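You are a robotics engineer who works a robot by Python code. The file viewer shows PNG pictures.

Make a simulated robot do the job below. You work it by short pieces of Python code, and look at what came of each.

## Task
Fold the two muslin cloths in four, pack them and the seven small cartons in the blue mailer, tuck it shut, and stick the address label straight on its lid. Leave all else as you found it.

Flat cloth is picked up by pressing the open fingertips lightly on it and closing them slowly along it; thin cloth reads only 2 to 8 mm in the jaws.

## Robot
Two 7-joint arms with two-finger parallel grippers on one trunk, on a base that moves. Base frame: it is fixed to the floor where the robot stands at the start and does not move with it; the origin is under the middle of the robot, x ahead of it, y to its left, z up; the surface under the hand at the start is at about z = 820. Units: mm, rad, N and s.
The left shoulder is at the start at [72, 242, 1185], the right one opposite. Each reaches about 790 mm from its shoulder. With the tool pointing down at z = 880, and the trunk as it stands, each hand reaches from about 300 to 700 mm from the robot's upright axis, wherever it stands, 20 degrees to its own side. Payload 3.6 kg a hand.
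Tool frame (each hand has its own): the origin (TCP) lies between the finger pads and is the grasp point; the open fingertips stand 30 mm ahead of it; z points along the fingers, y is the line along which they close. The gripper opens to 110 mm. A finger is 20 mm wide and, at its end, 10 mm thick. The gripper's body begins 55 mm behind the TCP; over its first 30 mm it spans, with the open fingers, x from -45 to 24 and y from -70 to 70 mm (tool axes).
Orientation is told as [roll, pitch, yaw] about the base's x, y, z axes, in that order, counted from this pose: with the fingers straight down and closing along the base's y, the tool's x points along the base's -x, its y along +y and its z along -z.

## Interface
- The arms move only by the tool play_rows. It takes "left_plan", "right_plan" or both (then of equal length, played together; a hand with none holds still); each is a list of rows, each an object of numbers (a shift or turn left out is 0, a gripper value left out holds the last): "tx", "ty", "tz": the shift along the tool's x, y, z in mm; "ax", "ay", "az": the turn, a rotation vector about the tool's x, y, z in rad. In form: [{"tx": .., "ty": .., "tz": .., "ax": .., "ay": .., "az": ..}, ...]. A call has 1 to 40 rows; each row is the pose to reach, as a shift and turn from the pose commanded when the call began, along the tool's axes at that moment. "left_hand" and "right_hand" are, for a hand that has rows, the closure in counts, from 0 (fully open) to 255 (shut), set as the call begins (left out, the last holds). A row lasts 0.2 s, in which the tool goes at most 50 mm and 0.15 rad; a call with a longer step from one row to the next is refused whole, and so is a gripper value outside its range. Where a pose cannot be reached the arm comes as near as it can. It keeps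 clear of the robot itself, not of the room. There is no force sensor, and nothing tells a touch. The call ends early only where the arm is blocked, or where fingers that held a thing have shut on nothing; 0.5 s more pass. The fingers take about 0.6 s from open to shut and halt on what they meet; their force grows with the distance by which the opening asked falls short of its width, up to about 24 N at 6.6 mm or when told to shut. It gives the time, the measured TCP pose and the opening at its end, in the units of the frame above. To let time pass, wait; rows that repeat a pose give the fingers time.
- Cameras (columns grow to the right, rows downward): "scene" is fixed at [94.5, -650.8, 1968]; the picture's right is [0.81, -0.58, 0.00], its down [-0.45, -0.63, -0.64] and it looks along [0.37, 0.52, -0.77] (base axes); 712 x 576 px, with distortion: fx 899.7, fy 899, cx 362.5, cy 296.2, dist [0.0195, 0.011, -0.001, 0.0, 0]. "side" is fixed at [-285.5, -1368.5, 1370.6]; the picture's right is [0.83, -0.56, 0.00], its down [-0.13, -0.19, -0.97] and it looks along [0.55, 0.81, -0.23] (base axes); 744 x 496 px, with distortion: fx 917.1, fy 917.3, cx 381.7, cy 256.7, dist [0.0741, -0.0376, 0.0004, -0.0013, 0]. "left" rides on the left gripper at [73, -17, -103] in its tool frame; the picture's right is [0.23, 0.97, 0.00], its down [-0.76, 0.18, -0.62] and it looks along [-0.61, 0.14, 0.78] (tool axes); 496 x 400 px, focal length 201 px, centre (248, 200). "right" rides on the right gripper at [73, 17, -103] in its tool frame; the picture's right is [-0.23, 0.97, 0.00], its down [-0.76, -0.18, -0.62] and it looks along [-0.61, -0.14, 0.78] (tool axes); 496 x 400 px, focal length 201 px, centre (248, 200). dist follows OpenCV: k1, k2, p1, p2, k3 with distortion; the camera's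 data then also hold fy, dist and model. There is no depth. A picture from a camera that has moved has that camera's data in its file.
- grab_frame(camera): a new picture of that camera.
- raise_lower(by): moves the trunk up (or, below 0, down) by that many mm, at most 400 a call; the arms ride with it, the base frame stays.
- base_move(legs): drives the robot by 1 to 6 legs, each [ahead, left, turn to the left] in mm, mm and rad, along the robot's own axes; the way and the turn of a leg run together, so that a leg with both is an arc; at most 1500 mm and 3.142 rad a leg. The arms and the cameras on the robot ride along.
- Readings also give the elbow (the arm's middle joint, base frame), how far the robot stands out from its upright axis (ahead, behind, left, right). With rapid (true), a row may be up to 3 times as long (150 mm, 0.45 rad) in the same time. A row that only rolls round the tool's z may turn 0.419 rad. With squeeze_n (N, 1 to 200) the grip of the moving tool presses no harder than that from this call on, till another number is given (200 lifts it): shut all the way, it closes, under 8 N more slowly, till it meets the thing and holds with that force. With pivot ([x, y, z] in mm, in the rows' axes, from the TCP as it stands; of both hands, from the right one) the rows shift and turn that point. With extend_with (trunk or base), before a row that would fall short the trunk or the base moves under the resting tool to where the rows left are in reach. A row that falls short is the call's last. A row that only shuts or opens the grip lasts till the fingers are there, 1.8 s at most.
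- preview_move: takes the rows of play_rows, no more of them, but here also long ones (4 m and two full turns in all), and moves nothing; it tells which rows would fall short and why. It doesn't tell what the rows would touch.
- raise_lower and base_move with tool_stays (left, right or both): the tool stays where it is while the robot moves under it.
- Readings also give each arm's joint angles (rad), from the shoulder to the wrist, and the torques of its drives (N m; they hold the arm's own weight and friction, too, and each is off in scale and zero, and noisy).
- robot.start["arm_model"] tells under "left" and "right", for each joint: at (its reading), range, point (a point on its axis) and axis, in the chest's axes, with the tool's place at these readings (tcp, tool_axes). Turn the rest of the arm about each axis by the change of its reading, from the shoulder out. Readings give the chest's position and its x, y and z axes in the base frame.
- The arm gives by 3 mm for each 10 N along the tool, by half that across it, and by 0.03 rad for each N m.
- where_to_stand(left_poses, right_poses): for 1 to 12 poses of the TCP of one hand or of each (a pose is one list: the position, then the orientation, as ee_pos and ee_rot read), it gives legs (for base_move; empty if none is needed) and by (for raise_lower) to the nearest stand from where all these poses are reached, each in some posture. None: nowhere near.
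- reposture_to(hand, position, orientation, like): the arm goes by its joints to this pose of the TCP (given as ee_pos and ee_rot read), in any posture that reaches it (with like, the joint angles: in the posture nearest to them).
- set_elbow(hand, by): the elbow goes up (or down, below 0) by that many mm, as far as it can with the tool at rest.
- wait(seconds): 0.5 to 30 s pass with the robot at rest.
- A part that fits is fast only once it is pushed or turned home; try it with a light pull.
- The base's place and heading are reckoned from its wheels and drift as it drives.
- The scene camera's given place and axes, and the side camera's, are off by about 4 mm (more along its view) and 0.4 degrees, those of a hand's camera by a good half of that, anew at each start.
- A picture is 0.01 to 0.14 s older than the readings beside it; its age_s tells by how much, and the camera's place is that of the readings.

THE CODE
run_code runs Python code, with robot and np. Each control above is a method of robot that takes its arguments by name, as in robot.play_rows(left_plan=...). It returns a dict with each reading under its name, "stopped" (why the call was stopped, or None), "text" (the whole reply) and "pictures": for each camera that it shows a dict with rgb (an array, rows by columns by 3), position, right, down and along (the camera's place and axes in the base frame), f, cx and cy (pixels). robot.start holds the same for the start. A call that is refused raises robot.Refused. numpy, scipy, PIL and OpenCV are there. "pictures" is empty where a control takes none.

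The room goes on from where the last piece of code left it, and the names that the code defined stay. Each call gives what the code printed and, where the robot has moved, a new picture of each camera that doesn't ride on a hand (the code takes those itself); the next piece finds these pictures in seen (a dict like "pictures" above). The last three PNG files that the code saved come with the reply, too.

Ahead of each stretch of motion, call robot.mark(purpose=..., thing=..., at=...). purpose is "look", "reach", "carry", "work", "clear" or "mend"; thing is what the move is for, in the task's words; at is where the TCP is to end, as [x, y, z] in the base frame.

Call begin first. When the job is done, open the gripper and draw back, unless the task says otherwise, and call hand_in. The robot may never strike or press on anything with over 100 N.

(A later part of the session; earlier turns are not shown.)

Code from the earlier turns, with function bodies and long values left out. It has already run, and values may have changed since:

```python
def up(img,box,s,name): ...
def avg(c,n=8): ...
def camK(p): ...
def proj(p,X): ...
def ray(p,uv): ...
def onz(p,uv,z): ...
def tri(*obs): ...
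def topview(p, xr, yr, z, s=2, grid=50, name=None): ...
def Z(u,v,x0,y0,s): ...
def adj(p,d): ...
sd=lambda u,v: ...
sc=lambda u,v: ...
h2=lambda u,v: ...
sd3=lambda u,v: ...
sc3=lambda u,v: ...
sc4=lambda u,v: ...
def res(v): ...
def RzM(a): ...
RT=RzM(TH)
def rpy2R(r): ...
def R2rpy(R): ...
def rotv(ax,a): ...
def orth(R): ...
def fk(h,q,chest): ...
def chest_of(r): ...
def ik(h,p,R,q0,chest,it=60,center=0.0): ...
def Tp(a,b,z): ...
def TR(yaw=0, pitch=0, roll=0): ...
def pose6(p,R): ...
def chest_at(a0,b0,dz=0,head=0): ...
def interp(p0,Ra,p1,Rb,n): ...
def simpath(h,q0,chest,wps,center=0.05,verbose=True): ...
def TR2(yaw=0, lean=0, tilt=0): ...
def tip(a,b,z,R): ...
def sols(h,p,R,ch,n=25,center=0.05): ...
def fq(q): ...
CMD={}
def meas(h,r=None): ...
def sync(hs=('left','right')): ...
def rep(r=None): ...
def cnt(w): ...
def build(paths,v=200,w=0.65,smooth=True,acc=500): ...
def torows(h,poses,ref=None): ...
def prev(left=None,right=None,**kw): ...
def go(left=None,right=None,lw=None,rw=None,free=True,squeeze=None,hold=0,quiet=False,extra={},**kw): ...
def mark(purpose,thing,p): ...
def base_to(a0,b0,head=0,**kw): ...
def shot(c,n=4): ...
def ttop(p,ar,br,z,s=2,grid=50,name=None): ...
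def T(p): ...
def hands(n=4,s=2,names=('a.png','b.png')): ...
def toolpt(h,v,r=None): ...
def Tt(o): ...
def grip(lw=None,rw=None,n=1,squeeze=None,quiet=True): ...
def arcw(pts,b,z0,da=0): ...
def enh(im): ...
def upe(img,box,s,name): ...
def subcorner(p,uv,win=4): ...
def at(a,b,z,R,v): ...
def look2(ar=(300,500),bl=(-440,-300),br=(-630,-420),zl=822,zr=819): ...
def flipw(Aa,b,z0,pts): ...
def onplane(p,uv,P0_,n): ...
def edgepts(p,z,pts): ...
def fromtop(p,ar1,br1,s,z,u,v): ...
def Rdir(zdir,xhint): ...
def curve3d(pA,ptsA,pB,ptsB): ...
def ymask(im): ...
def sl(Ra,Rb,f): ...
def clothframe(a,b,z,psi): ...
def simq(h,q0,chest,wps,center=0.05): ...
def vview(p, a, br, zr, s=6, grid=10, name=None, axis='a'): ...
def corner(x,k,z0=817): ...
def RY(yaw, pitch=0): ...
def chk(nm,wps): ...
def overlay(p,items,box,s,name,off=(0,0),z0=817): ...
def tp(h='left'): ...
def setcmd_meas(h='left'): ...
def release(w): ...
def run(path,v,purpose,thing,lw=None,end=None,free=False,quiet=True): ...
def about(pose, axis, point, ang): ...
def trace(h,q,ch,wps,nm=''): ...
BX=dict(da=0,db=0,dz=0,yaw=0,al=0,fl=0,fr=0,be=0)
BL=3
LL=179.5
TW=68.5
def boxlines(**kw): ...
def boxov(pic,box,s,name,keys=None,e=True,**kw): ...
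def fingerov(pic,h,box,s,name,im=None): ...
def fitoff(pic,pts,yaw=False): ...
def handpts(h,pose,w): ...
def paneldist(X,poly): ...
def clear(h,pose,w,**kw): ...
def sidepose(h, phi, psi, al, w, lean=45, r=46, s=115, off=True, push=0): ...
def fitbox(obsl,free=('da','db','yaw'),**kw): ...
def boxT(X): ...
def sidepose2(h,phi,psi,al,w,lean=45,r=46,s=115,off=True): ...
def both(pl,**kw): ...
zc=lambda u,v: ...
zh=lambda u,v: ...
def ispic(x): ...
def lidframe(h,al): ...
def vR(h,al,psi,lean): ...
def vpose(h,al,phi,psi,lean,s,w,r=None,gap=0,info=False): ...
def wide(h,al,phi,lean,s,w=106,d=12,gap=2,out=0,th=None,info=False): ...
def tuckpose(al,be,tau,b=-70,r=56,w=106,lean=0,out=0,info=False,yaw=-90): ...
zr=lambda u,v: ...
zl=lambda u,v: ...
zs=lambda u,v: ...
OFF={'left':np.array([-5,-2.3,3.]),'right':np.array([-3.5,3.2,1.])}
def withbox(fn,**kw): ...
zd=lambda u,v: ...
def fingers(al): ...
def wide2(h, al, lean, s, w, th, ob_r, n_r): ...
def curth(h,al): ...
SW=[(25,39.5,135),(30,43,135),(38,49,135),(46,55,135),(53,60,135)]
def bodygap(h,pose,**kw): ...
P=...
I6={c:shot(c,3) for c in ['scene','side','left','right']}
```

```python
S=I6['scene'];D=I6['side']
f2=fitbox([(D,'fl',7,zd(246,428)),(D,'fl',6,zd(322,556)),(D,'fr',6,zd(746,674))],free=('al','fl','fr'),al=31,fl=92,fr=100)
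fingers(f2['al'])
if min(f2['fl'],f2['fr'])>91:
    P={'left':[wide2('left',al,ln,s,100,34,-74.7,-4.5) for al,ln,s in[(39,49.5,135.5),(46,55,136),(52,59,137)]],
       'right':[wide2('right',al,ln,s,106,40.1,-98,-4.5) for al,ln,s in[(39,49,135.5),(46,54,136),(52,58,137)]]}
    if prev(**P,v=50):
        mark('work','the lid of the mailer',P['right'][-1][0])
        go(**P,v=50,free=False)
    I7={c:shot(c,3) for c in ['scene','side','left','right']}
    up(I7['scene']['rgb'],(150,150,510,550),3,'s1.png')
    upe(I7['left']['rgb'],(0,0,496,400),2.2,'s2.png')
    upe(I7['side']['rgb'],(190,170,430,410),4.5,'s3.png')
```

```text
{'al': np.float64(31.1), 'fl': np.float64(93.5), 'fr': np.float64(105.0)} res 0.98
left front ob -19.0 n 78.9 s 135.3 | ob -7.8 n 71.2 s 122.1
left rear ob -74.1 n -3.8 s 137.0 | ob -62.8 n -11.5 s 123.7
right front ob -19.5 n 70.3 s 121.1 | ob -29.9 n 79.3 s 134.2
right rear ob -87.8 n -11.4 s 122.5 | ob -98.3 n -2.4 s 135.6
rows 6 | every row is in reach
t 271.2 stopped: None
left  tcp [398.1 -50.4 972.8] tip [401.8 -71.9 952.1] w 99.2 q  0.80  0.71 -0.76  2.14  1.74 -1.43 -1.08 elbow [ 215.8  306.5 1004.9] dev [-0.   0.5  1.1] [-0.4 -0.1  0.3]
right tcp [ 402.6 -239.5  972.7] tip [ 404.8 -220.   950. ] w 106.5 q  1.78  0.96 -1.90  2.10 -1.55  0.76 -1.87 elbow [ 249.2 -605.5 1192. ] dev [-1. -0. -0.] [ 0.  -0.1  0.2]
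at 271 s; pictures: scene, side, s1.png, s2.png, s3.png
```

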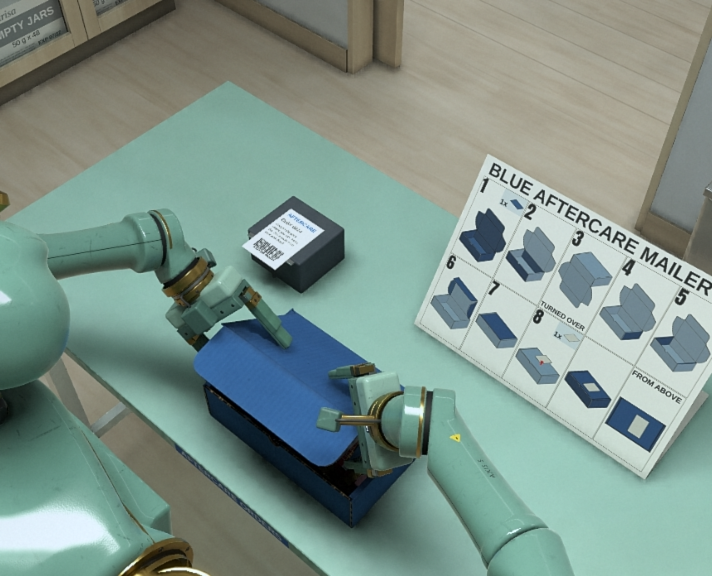

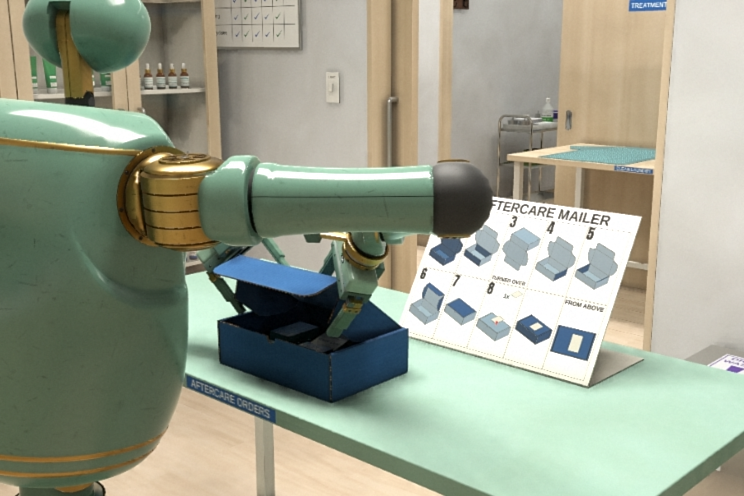

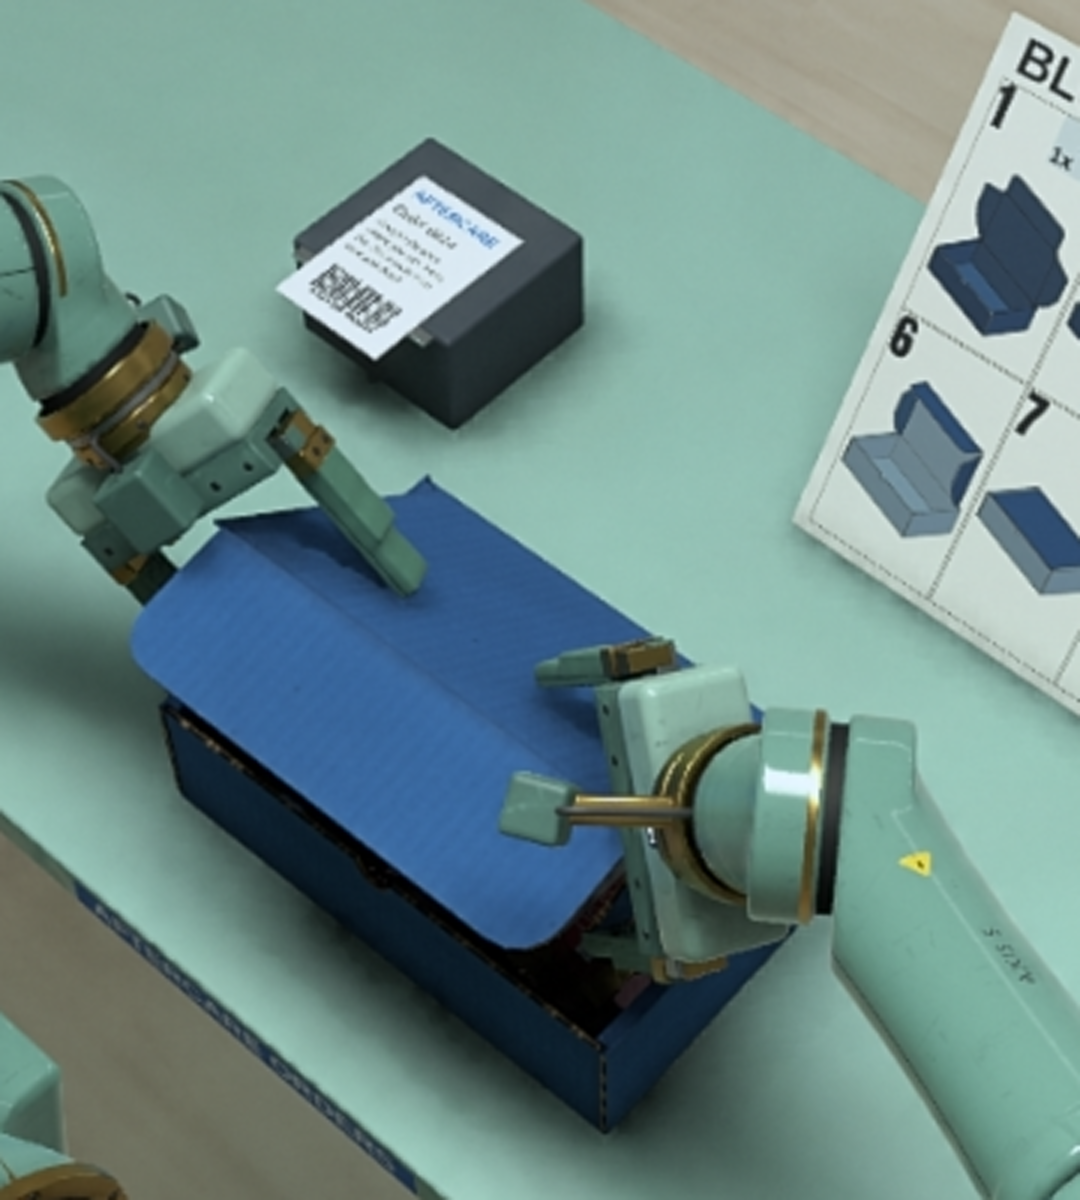

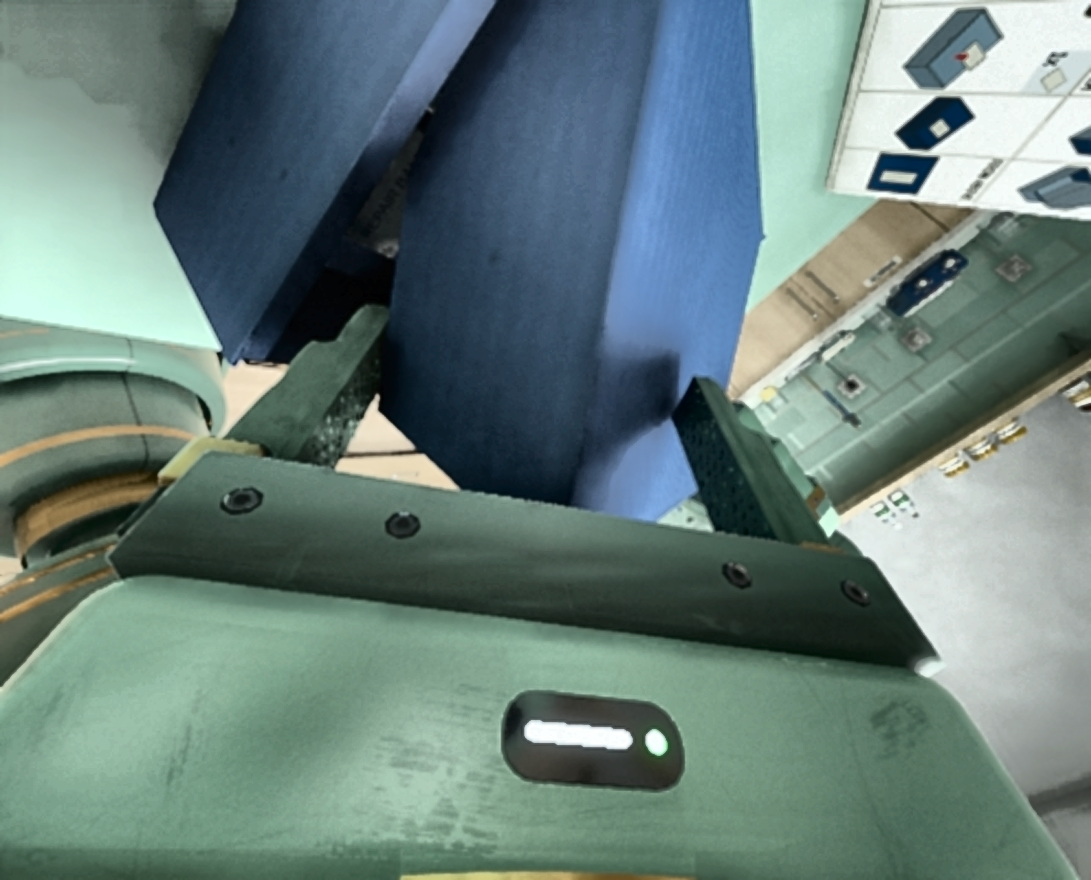

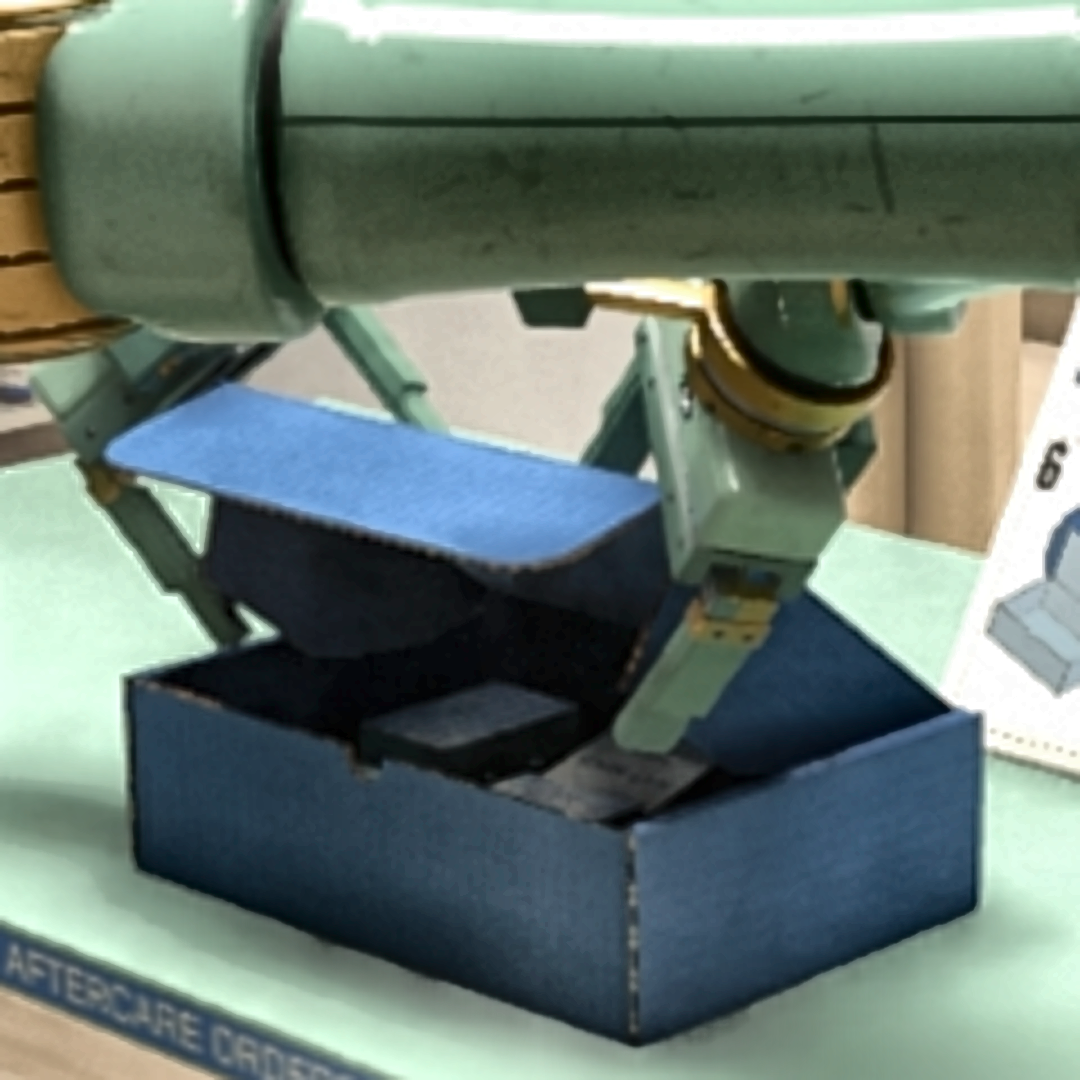

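```python
S=I7['scene'];D=I7['side']
f2=fitbox([(S,'lid',1,zs(217,521)),(D,'fl',7,zd(199,568)),(D,'fl',6,zd(282,637)),(D,'tuck',4,zd(500,565)),(D,'tuck',3,zd(120,470))],free=('al','fl','be'),al=51,fl=92,be=55)
boxov(S,(150,150,510,560),3,'s1.png',fr=104,**f2)
boxov(D,(190,170,430,410),4.5,'s2.png',fr=104,**f2)
def tuckV(al,be,w=99,r=44,b=-95,lift=0,gap=0,fwd=0,info=False,off=None):
    O,u,n,ob,sg=lidframe('left',al); f=np.radians(be)
    rad=u*np.cos(f)+n*np.sin(f); nout=u*np.sin(f)-n*np.cos(f)
    F=u*LL+rad*r+nout*2; dn=F@n+2+gap; y=(-u*np.sqrt(w*w-dn*dn)-n*dn)/w
    Rb=RzM(np.radians(BX['yaw'])); yl=Rb.T@y; tilt=np.degrees(np.arctan2(-yl[2],yl[0]))
    R=RT@Rb@RT.T@TR2(-90,0,tilt); Q=O+F+ob*(b-BL)+np.array([0,0,lift])+u*fwd
    if info: print('al',al,'be',be,'tilt %.0f'%tilt,'front tip',np.round(Q),'rear s %.0f'%((F+y*w)@u),'edge',np.round(O+u*LL+rad*TW+ob*(b-BL)))
    return at(*(Q+(OFF['left'] if off is None else off)),R,(0,-w/2,30))
for p in [(51,55),(52,70),(54,90),(57,110),(63,110),(68,110),(74,106)]:
    ps=tuckV(*p,info=True)
def unoff(h,p): return (p[0]-RT@OFF[h],p[1])
c=CMD['left']; tg=tuckV(51.5,56)
def ftip(a,b,z,R,w=99): return at(a,b,z,R,(0,-w/2,30))
F0=T(c[0]+c[1]@np.array([0,-49.5,30])); F1=T(tg[0]+tg[1]@np.array([0,-49.5,30])); print(F0,F1)
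PL=[(c[0]-42*c[1][:,2],c[1]),ftip(F1[0]+10,F0[1]+46,F1[2]-6,sl(c[1],tg[1],.35)),ftip(F1[0]+2,F1[1]+75,F1[2]+24,sl(c[1],tg[1],.8)),ftip(F1[0],F1[1]+12,F1[2]+16,tg[1]),tg]
for b in build({'left':PL},v=60,w=.3)['left']: print(np.round(T(b[0]+b[1]@np.array([0,-49.5,30]))),clear('left',unoff('left',b),99,al=51,fl=90,fr=104,be=55),bodygap('left',b,al=51,fl=90,fr=104,be=55)[0])
prev(left=PL)
```

```text
{'al': np.float64(52.2), 'fl': np.float64(82.6), 'be': np.float64(50.4)} res 3.75
al 51 be 55 tilt 17 front tip [ 348. -126.  998.] rear s 115 edge [ 325. -126.  990.]
al 52 be 70 tilt 12 front tip [ 350. -126.  984.] rear s 107 edge [ 330. -126.  970.]
al 54 be 90 tilt 8 front tip [ 357. -126.  967.] rear s 94 edge [ 344. -126.  946.]
al 57 be 110 tilt 7 front tip [ 368. -126.  951.] rear s 78 edge [ 364. -126.  927.]
al 63 be 110 tilt 1 front tip [ 363. -126.  934.] rear s 78 edge [ 362. -126.  909.]
al 68 be 110 tilt -4 front tip [ 360. -126.  919.] rear s 78 edge [ 361. -126.  894.]
al 74 be 106 tilt -11 front tip [ 355. -126.  901.] rear s 81 edge [ 357. -126.  876.]
[376.1 -44.9 918.5] [ 341.9 -128.3  998.9]
[375. -37. 926.] {'f+/lid': 6.5, 'f-/fl': 0.3} 21.8
[373. -28. 934.] {'f+/lid': 11.6, 'f-/fl': 0.9} 33.4
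[372. -20. 942.] {'f-/fl': 7.3} 45.0
[370. -14. 950.] {} 54.4
[368. -11. 957.] {} 60.0
[365.  -8. 963.] {} 65.2
[363.  -5. 969.] {} 69.9
[360.  -3. 975.] {} 74.2
[358.  -1. 980.] {} 77.8
[356.  -0. 985.] {} 80.9
[354.   1. 989.] {} 83.3
[352.   1. 993.] {} 85.1
[350.   1. 996.] {} 86.1
[349.  -1. 999.] {} 86.8
[ 348.   -4. 1002.] {} 87.0
[ 347.   -8. 1005.] {} 87.1
[ 347.  -13. 1009.] {} 87.1
[ 346.  -18. 1011.] {} 87.0
[ 346.  -25. 1014.] {} 87.0
[ 345.  -32. 1017.] {} 87.0
[ 345.  -39. 1019.] {} 87.2
[ 344.  -47. 1021.] {} 87.4
[ 344.  -55. 1023.] {} 88.1
[ 343.  -66. 1024.] {} 87.9
[ 343.  -79. 1023.] {} 86.4
[ 343.  -91. 1021.] {} 84.1
[ 342. -103. 1019.] {} 81.0
[ 342. -115. 1016.] {} 76.8
[ 342. -123. 1008.] {'f+/lid': 7.9, 'f-/tuck': 8.4} 69.2
[ 342. -128.  999.] {'f+/lid': 1.0, 'f-/tuck': 0.1} 60.7
rows 14 | every row is in reach
at 271 s; pictures: scene, side, s1.png, s2.png
```

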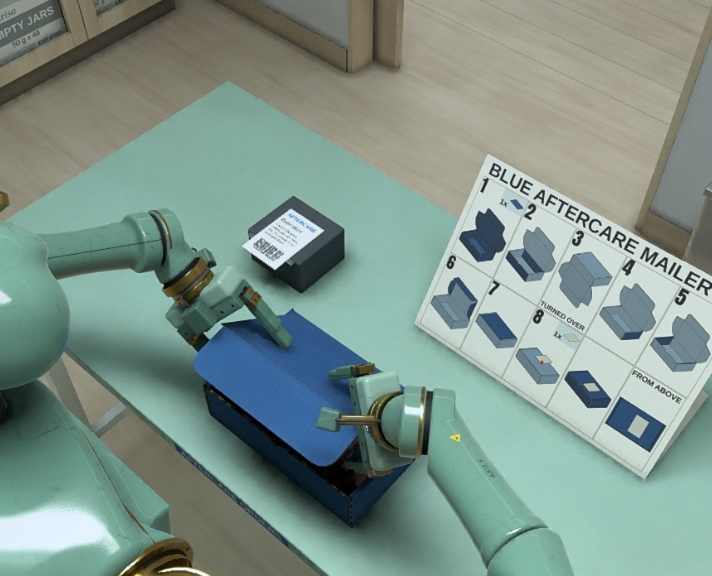

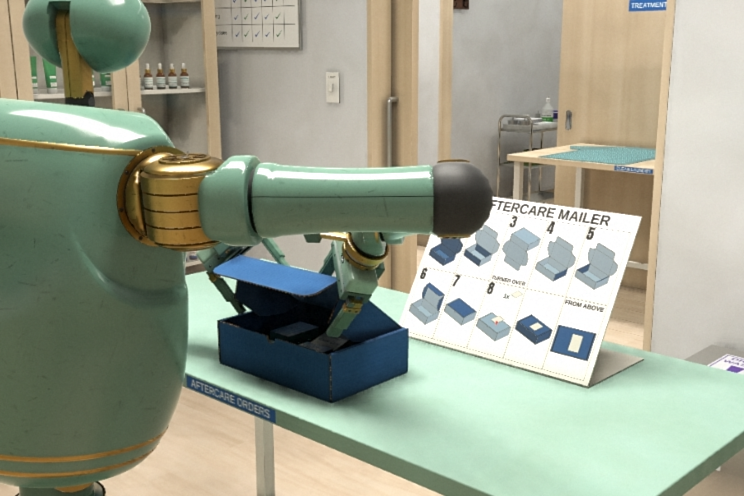

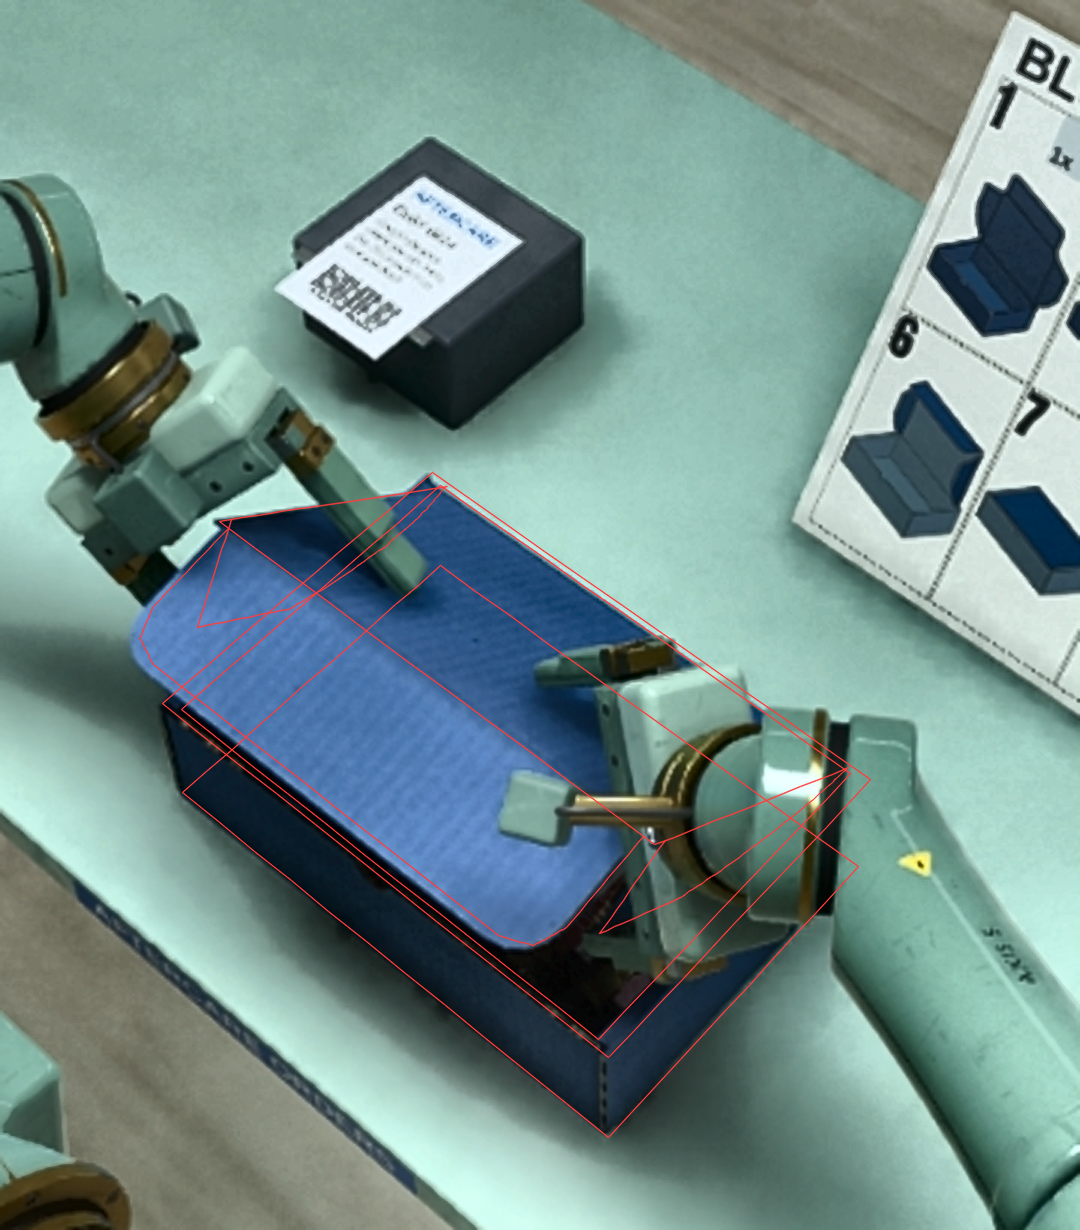

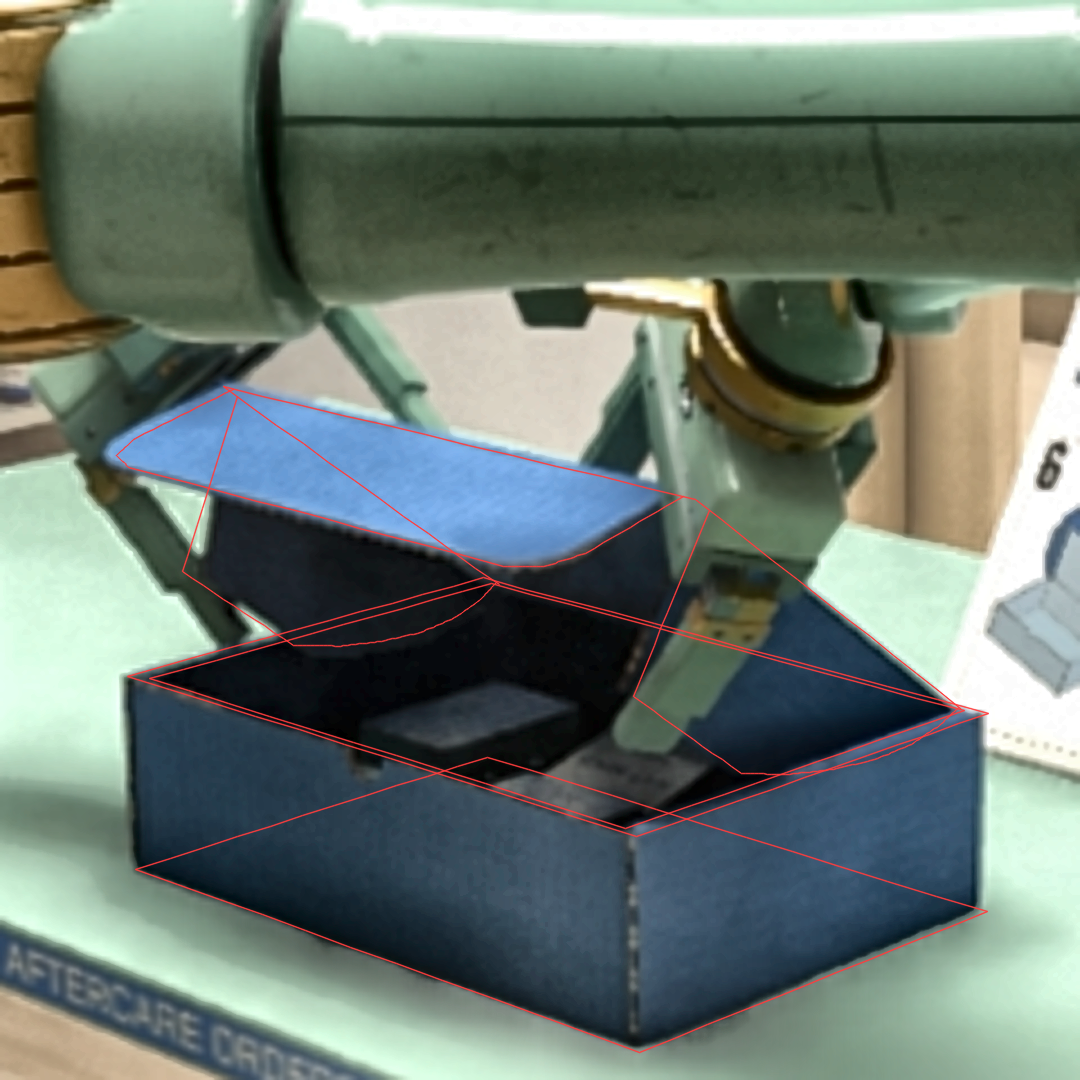

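```python
tg=tuckV(53,55); F1=T(tg[0]+tg[1]@np.array([0,-49.5,30]))
PL=[(c[0]-40*c[1][:,2],c[1]),ftip(F1[0]+10,F0[1]+42,F1[2]-4,sl(c[1],tg[1],.38)),ftip(F1[0]+2,F1[1]+72,F1[2]+26,sl(c[1],tg[1],.8)),ftip(F1[0],F1[1]+10,F1[2]+18,tg[1]),tg]
HR=np.vstack(list(handpts('right',CMD['right'],106).values()))
from scipy.spatial import cKDTree
tr=cKDTree(HR)
print('hand-hand',min(tr.query(np.vstack(list(handpts('left',b,99).values())))[0].min() for b in build({'left':PL},v=60,w=.3)['left']))
print([min(list(clear('left',unoff('left',b),99,al=52,fl=90,fr=104,be=52).values())+[12]) for b in build({'left':PL},v=60,w=.3)['left']])
vv=[110,150,150,120,50]
if prev(left=PL,v=vv):
    mark('reach','the tuck flap of the mailer',tg[0])
    go(left=PL,v=vv,free=False)
J0={c_:shot(c_,3) for c_ in ['scene','side','left','right']}
up(J0['scene']['rgb'],(150,150,510,550),3,'s1.png')
upe(J0['left']['rgb'],(0,0,496,400),2.2,'s2.png')
upe(J0['side']['rgb'],(190,170,430,410),4.5,'s3.png')
```

```text
hand-hand 38.71652331955668
[0.2, 0.1, 7.9, 12, 12, 12, 12, 12, 12, 12, 12, 12, 12, 12, 12, 12, 12, 12, 12, 12, 12, 12, 12, 12, 12, 12, 12, 6.4, 0.0]
rows 16 | every row is in reach
STOPPED clock: 272.8
left_ee_pos: [384.5, 70.7, 1013.1]
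left_ee_rot: [0.627, -0.328, -2.298]
left_gripper_width: 98.1
left_joint angles: [0.963, 0.817, -0.782, 2.213, 1.892, -1.573, -0.81]
left_joint torques: [11.27, 2.56, 5.24, 2.04, 0.13, 0.45, 0.07]
left_elbow: [147.0, 373.3, 1047.9]
right_ee_pos: [447.7, -143.2, 975.0]
right_ee_rot: [0.686, 0.262, -0.197]
right_gripper_width: 106.9
right_joint angles: [1.773, 0.965, -1.888, 2.103, -1.536, 0.752, -1.874]
right_joint torques: [11.07, -0.07, 6.31, 0.12, 0.22, -0.31, -0.02]
right_elbow: [378.0, -536.1, 1191.1]
left joints allow a turn about the tool's z of: [2.269, -3.84]
trunk travel left (down, up): [-305.0, 459.0]
robot x, y, heading: [9.2, -128.1, 0.229]
stands out: [480.0, 330.0, 530.0, 550.0]
chest position: [54.7, -115.7, 1191.2]
chest axes: [[0.9641, 0.2234, -0.1439], [-0.2257, 0.9742, 0.0001], [0.1402, 0.0324, 0.9896]]
stopped in row 4 (left hand): the held thing left the tool; the commanded pose is now the measured one
t 272.8 stopped: stopped in row 4 (left hand): the held thing left the tool; the commanded pose is now the measured one
left  tcp [ 390.5  -17.6 1013.1] tip [394.3 -36.5 990.1] w 98.1 q  0.96  0.82 -0.78  2.21  1.89 -1.57 -0.81 elbow [ 227.2  330.7 1047.9] dev [ -4.2 110.    2.2] [-39.5 -38.  -42.8]
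right tcp [ 404.  -240.2  975. ] tip [ 406.3 -220.4  952.6] w 106.9 q  1.77  0.96 -1.89  2.10 -1.54  0.75 -1.87 elbow [ 247.7 -607.4 1191.1] dev [ 0.4 -0.7  2.3] [ 0.8  0.  -0.4]
Traceback (most recent call last):
  File "code156", line 11, in <module>
    go(left=PL,v=vv,free=False)
    ~~^^^^^^^^^^^^^^^^^^^^^^^^^
  File "code11", line 68, in go
    print('STOPPED',r['text']); rep(); sync(list(B)); raise RuntimeError('stopped')
                                                      ^^^^^^^^^^^^^^^^^^^^^^^^^^^^^
RuntimeError: stopped
at 273 s; pictures: scene, side
```

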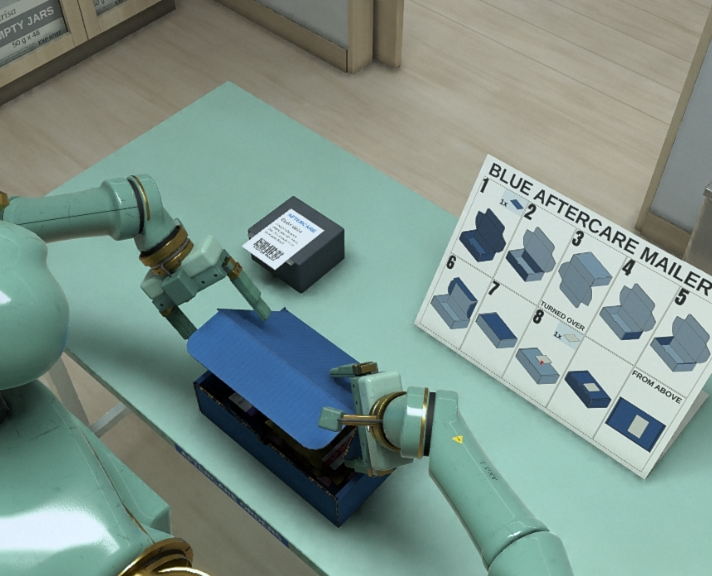

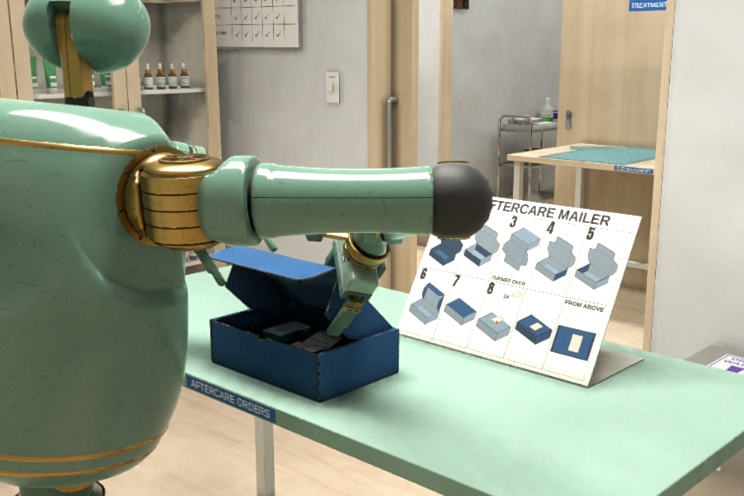

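```python
J0={c_:shot(c_,3) for c_ in ['scene','side','left','right']}
up(J0['scene']['rgb'],(150,150,510,550),3,'s1.png')
upe(J0['left']['rgb'],(0,0,496,400),2.2,'s2.png')
upe(J0['side']['rgb'],(190,170,430,410),4.5,'s3.png')
```

```text
at 273 s; pictures: s1.png, s2.png, s3.png
```

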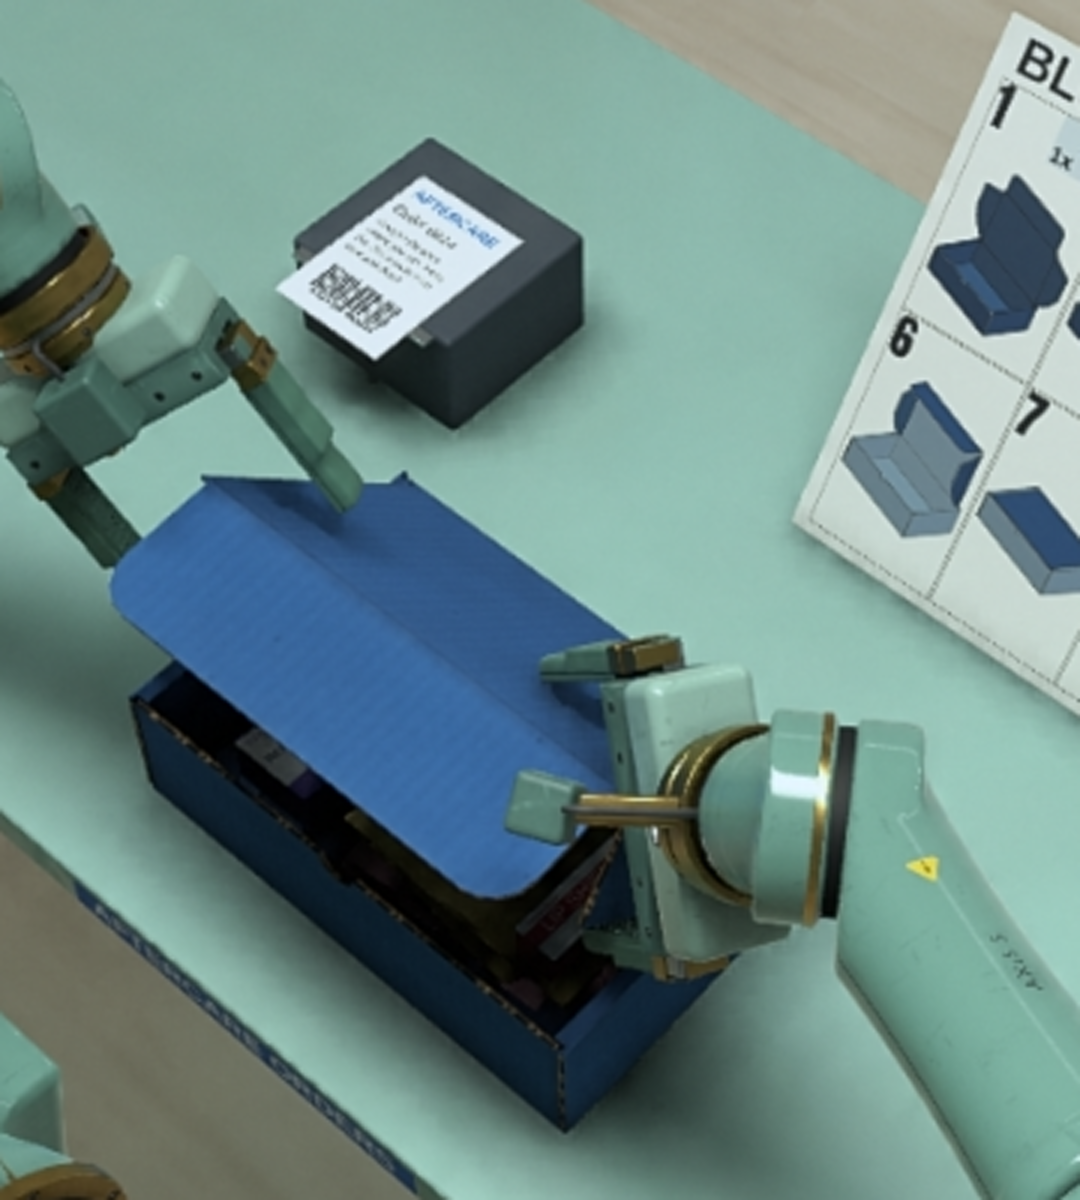

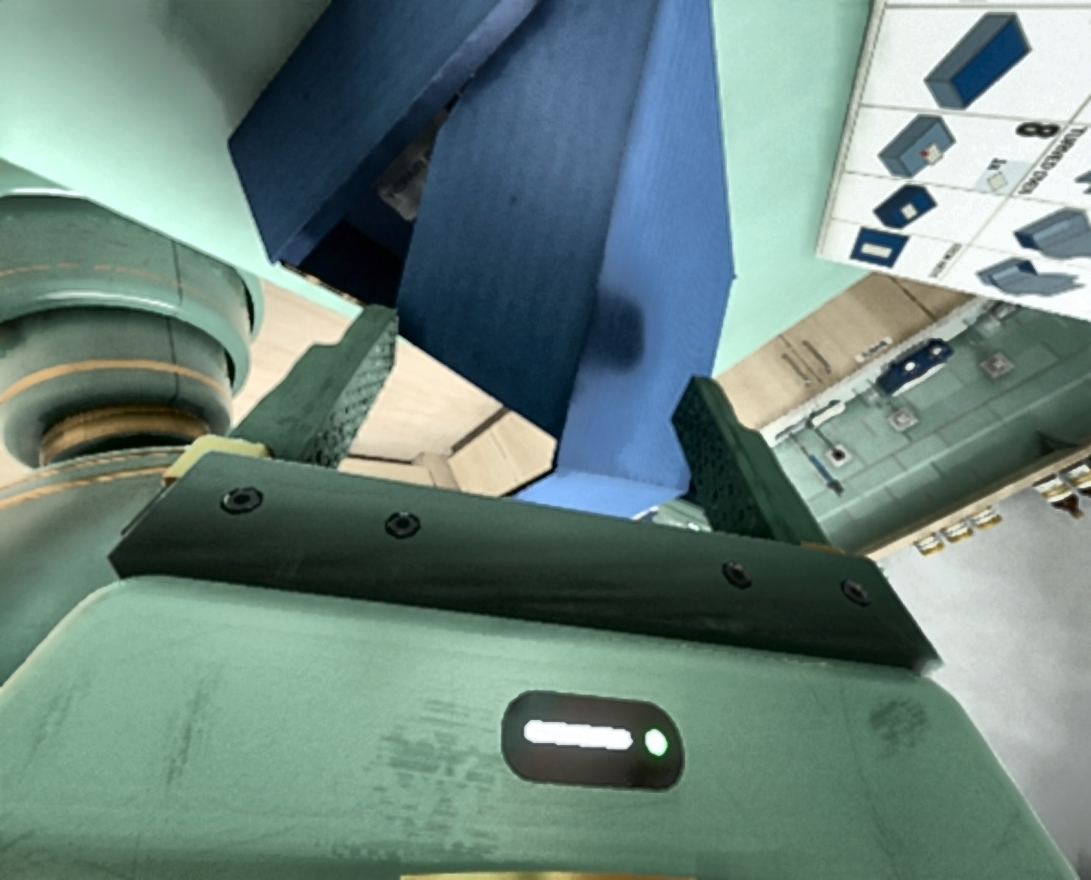

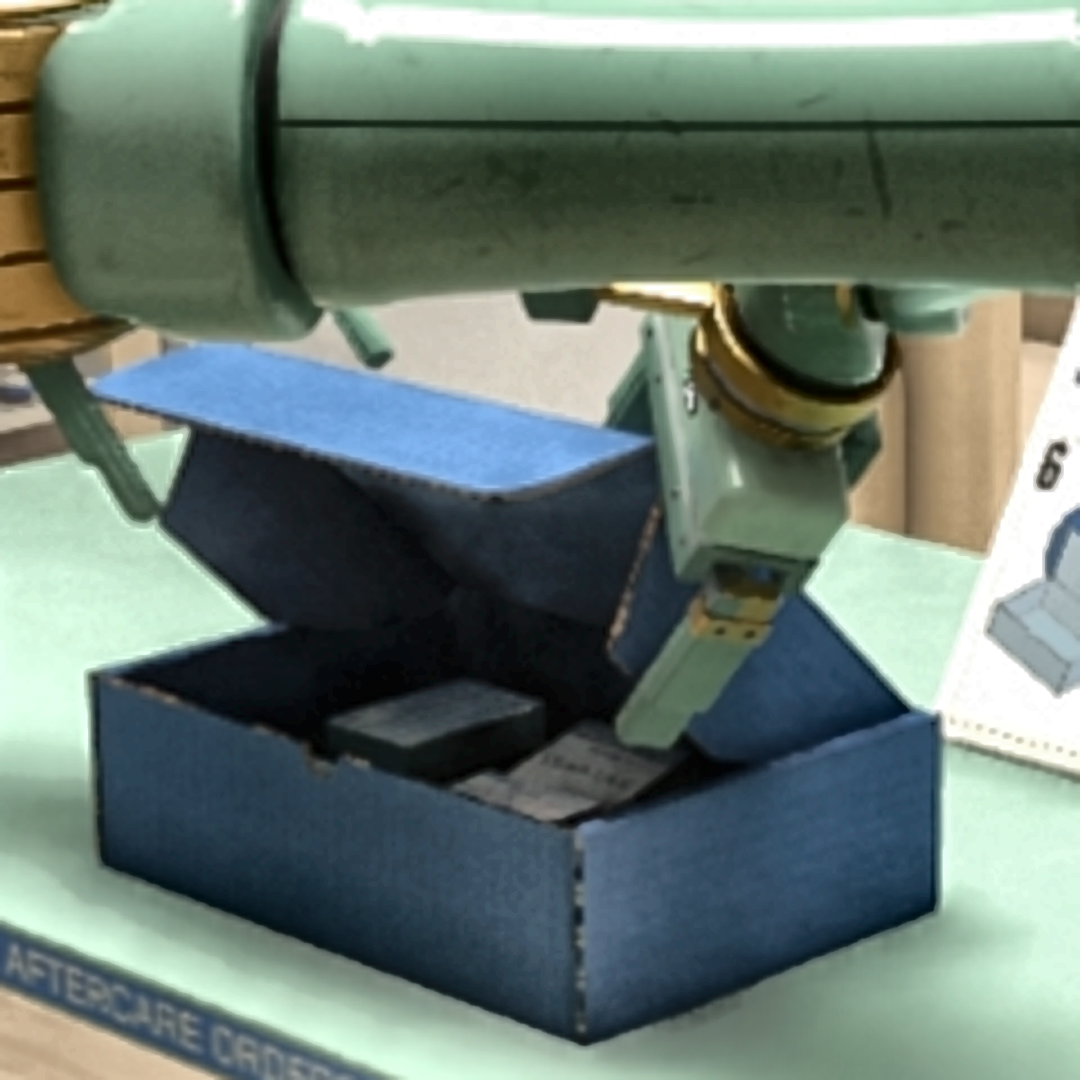

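```python
S=J0['scene'];D=J0['side'];Lc=J0['left']
o=[(S,'rim',0,zs(129,699)),(S,'foot',0,zs(152,786)),(S,'foot',3,zs(566,1133)),(S,'rim',1,zs(405,471)),(D,'foot',3,zd(585,1046)),(D,'foot',2,zd(939,909)),(D,'foot',0,zd(101,863)),(D,'rim',0,zd(88,675)),(D,'rim',2,zd(942,714)),(D,'rim',3,zd(581,830))]
f=fitbox(o); BX.update(f)
f2=fitbox([(S,'lid',1,zs(203,477)),(D,'fl',7,zd(160,524)),(D,'fl',6,zd(261,619)),(D,'fr',7,zd(609,650)),(D,'fr',6,zd(714,757)),(D,'tuck',4,zd(480,497)),(D,'tuck',3,zd(100,398))],free=('al','fl','fr','be'),al=44,fl=90,fr=100,be=53)
boxov(S,(150,150,510,560),3,'s1.png',**f2)
boxov(D,(190,170,430,410),4.5,'s2.png',**f2)
boxov(Lc,(0,0,496,400),2.2,'s3.png',**f2)
fingers(f2['al'])
```

```text
{'da': np.float64(-8.3), 'db': np.float64(-16.4), 'yaw': np.float64(-0.1)} res 1.05
{'al': np.float64(45.8), 'fl': np.float64(86.5), 'fr': np.float64(94.5), 'be': np.float64(50.8)} res 1.92
left front ob 0.9 n 62.7 s 161.3 | ob 11.4 n 56.9 s 146.5
left rear ob -53.0 n -19.0 s 155.4 | ob -42.6 n -24.8 s 140.6
right front ob -7.8 n 73.7 s 105.8 | ob -15.4 n 81.8 s 121.3
right rear ob -76.1 n -8.0 s 115.6 | ob -83.6 n 0.1 s 131.1
at 273 s; pictures: s1.png, s2.png, s3.png
```

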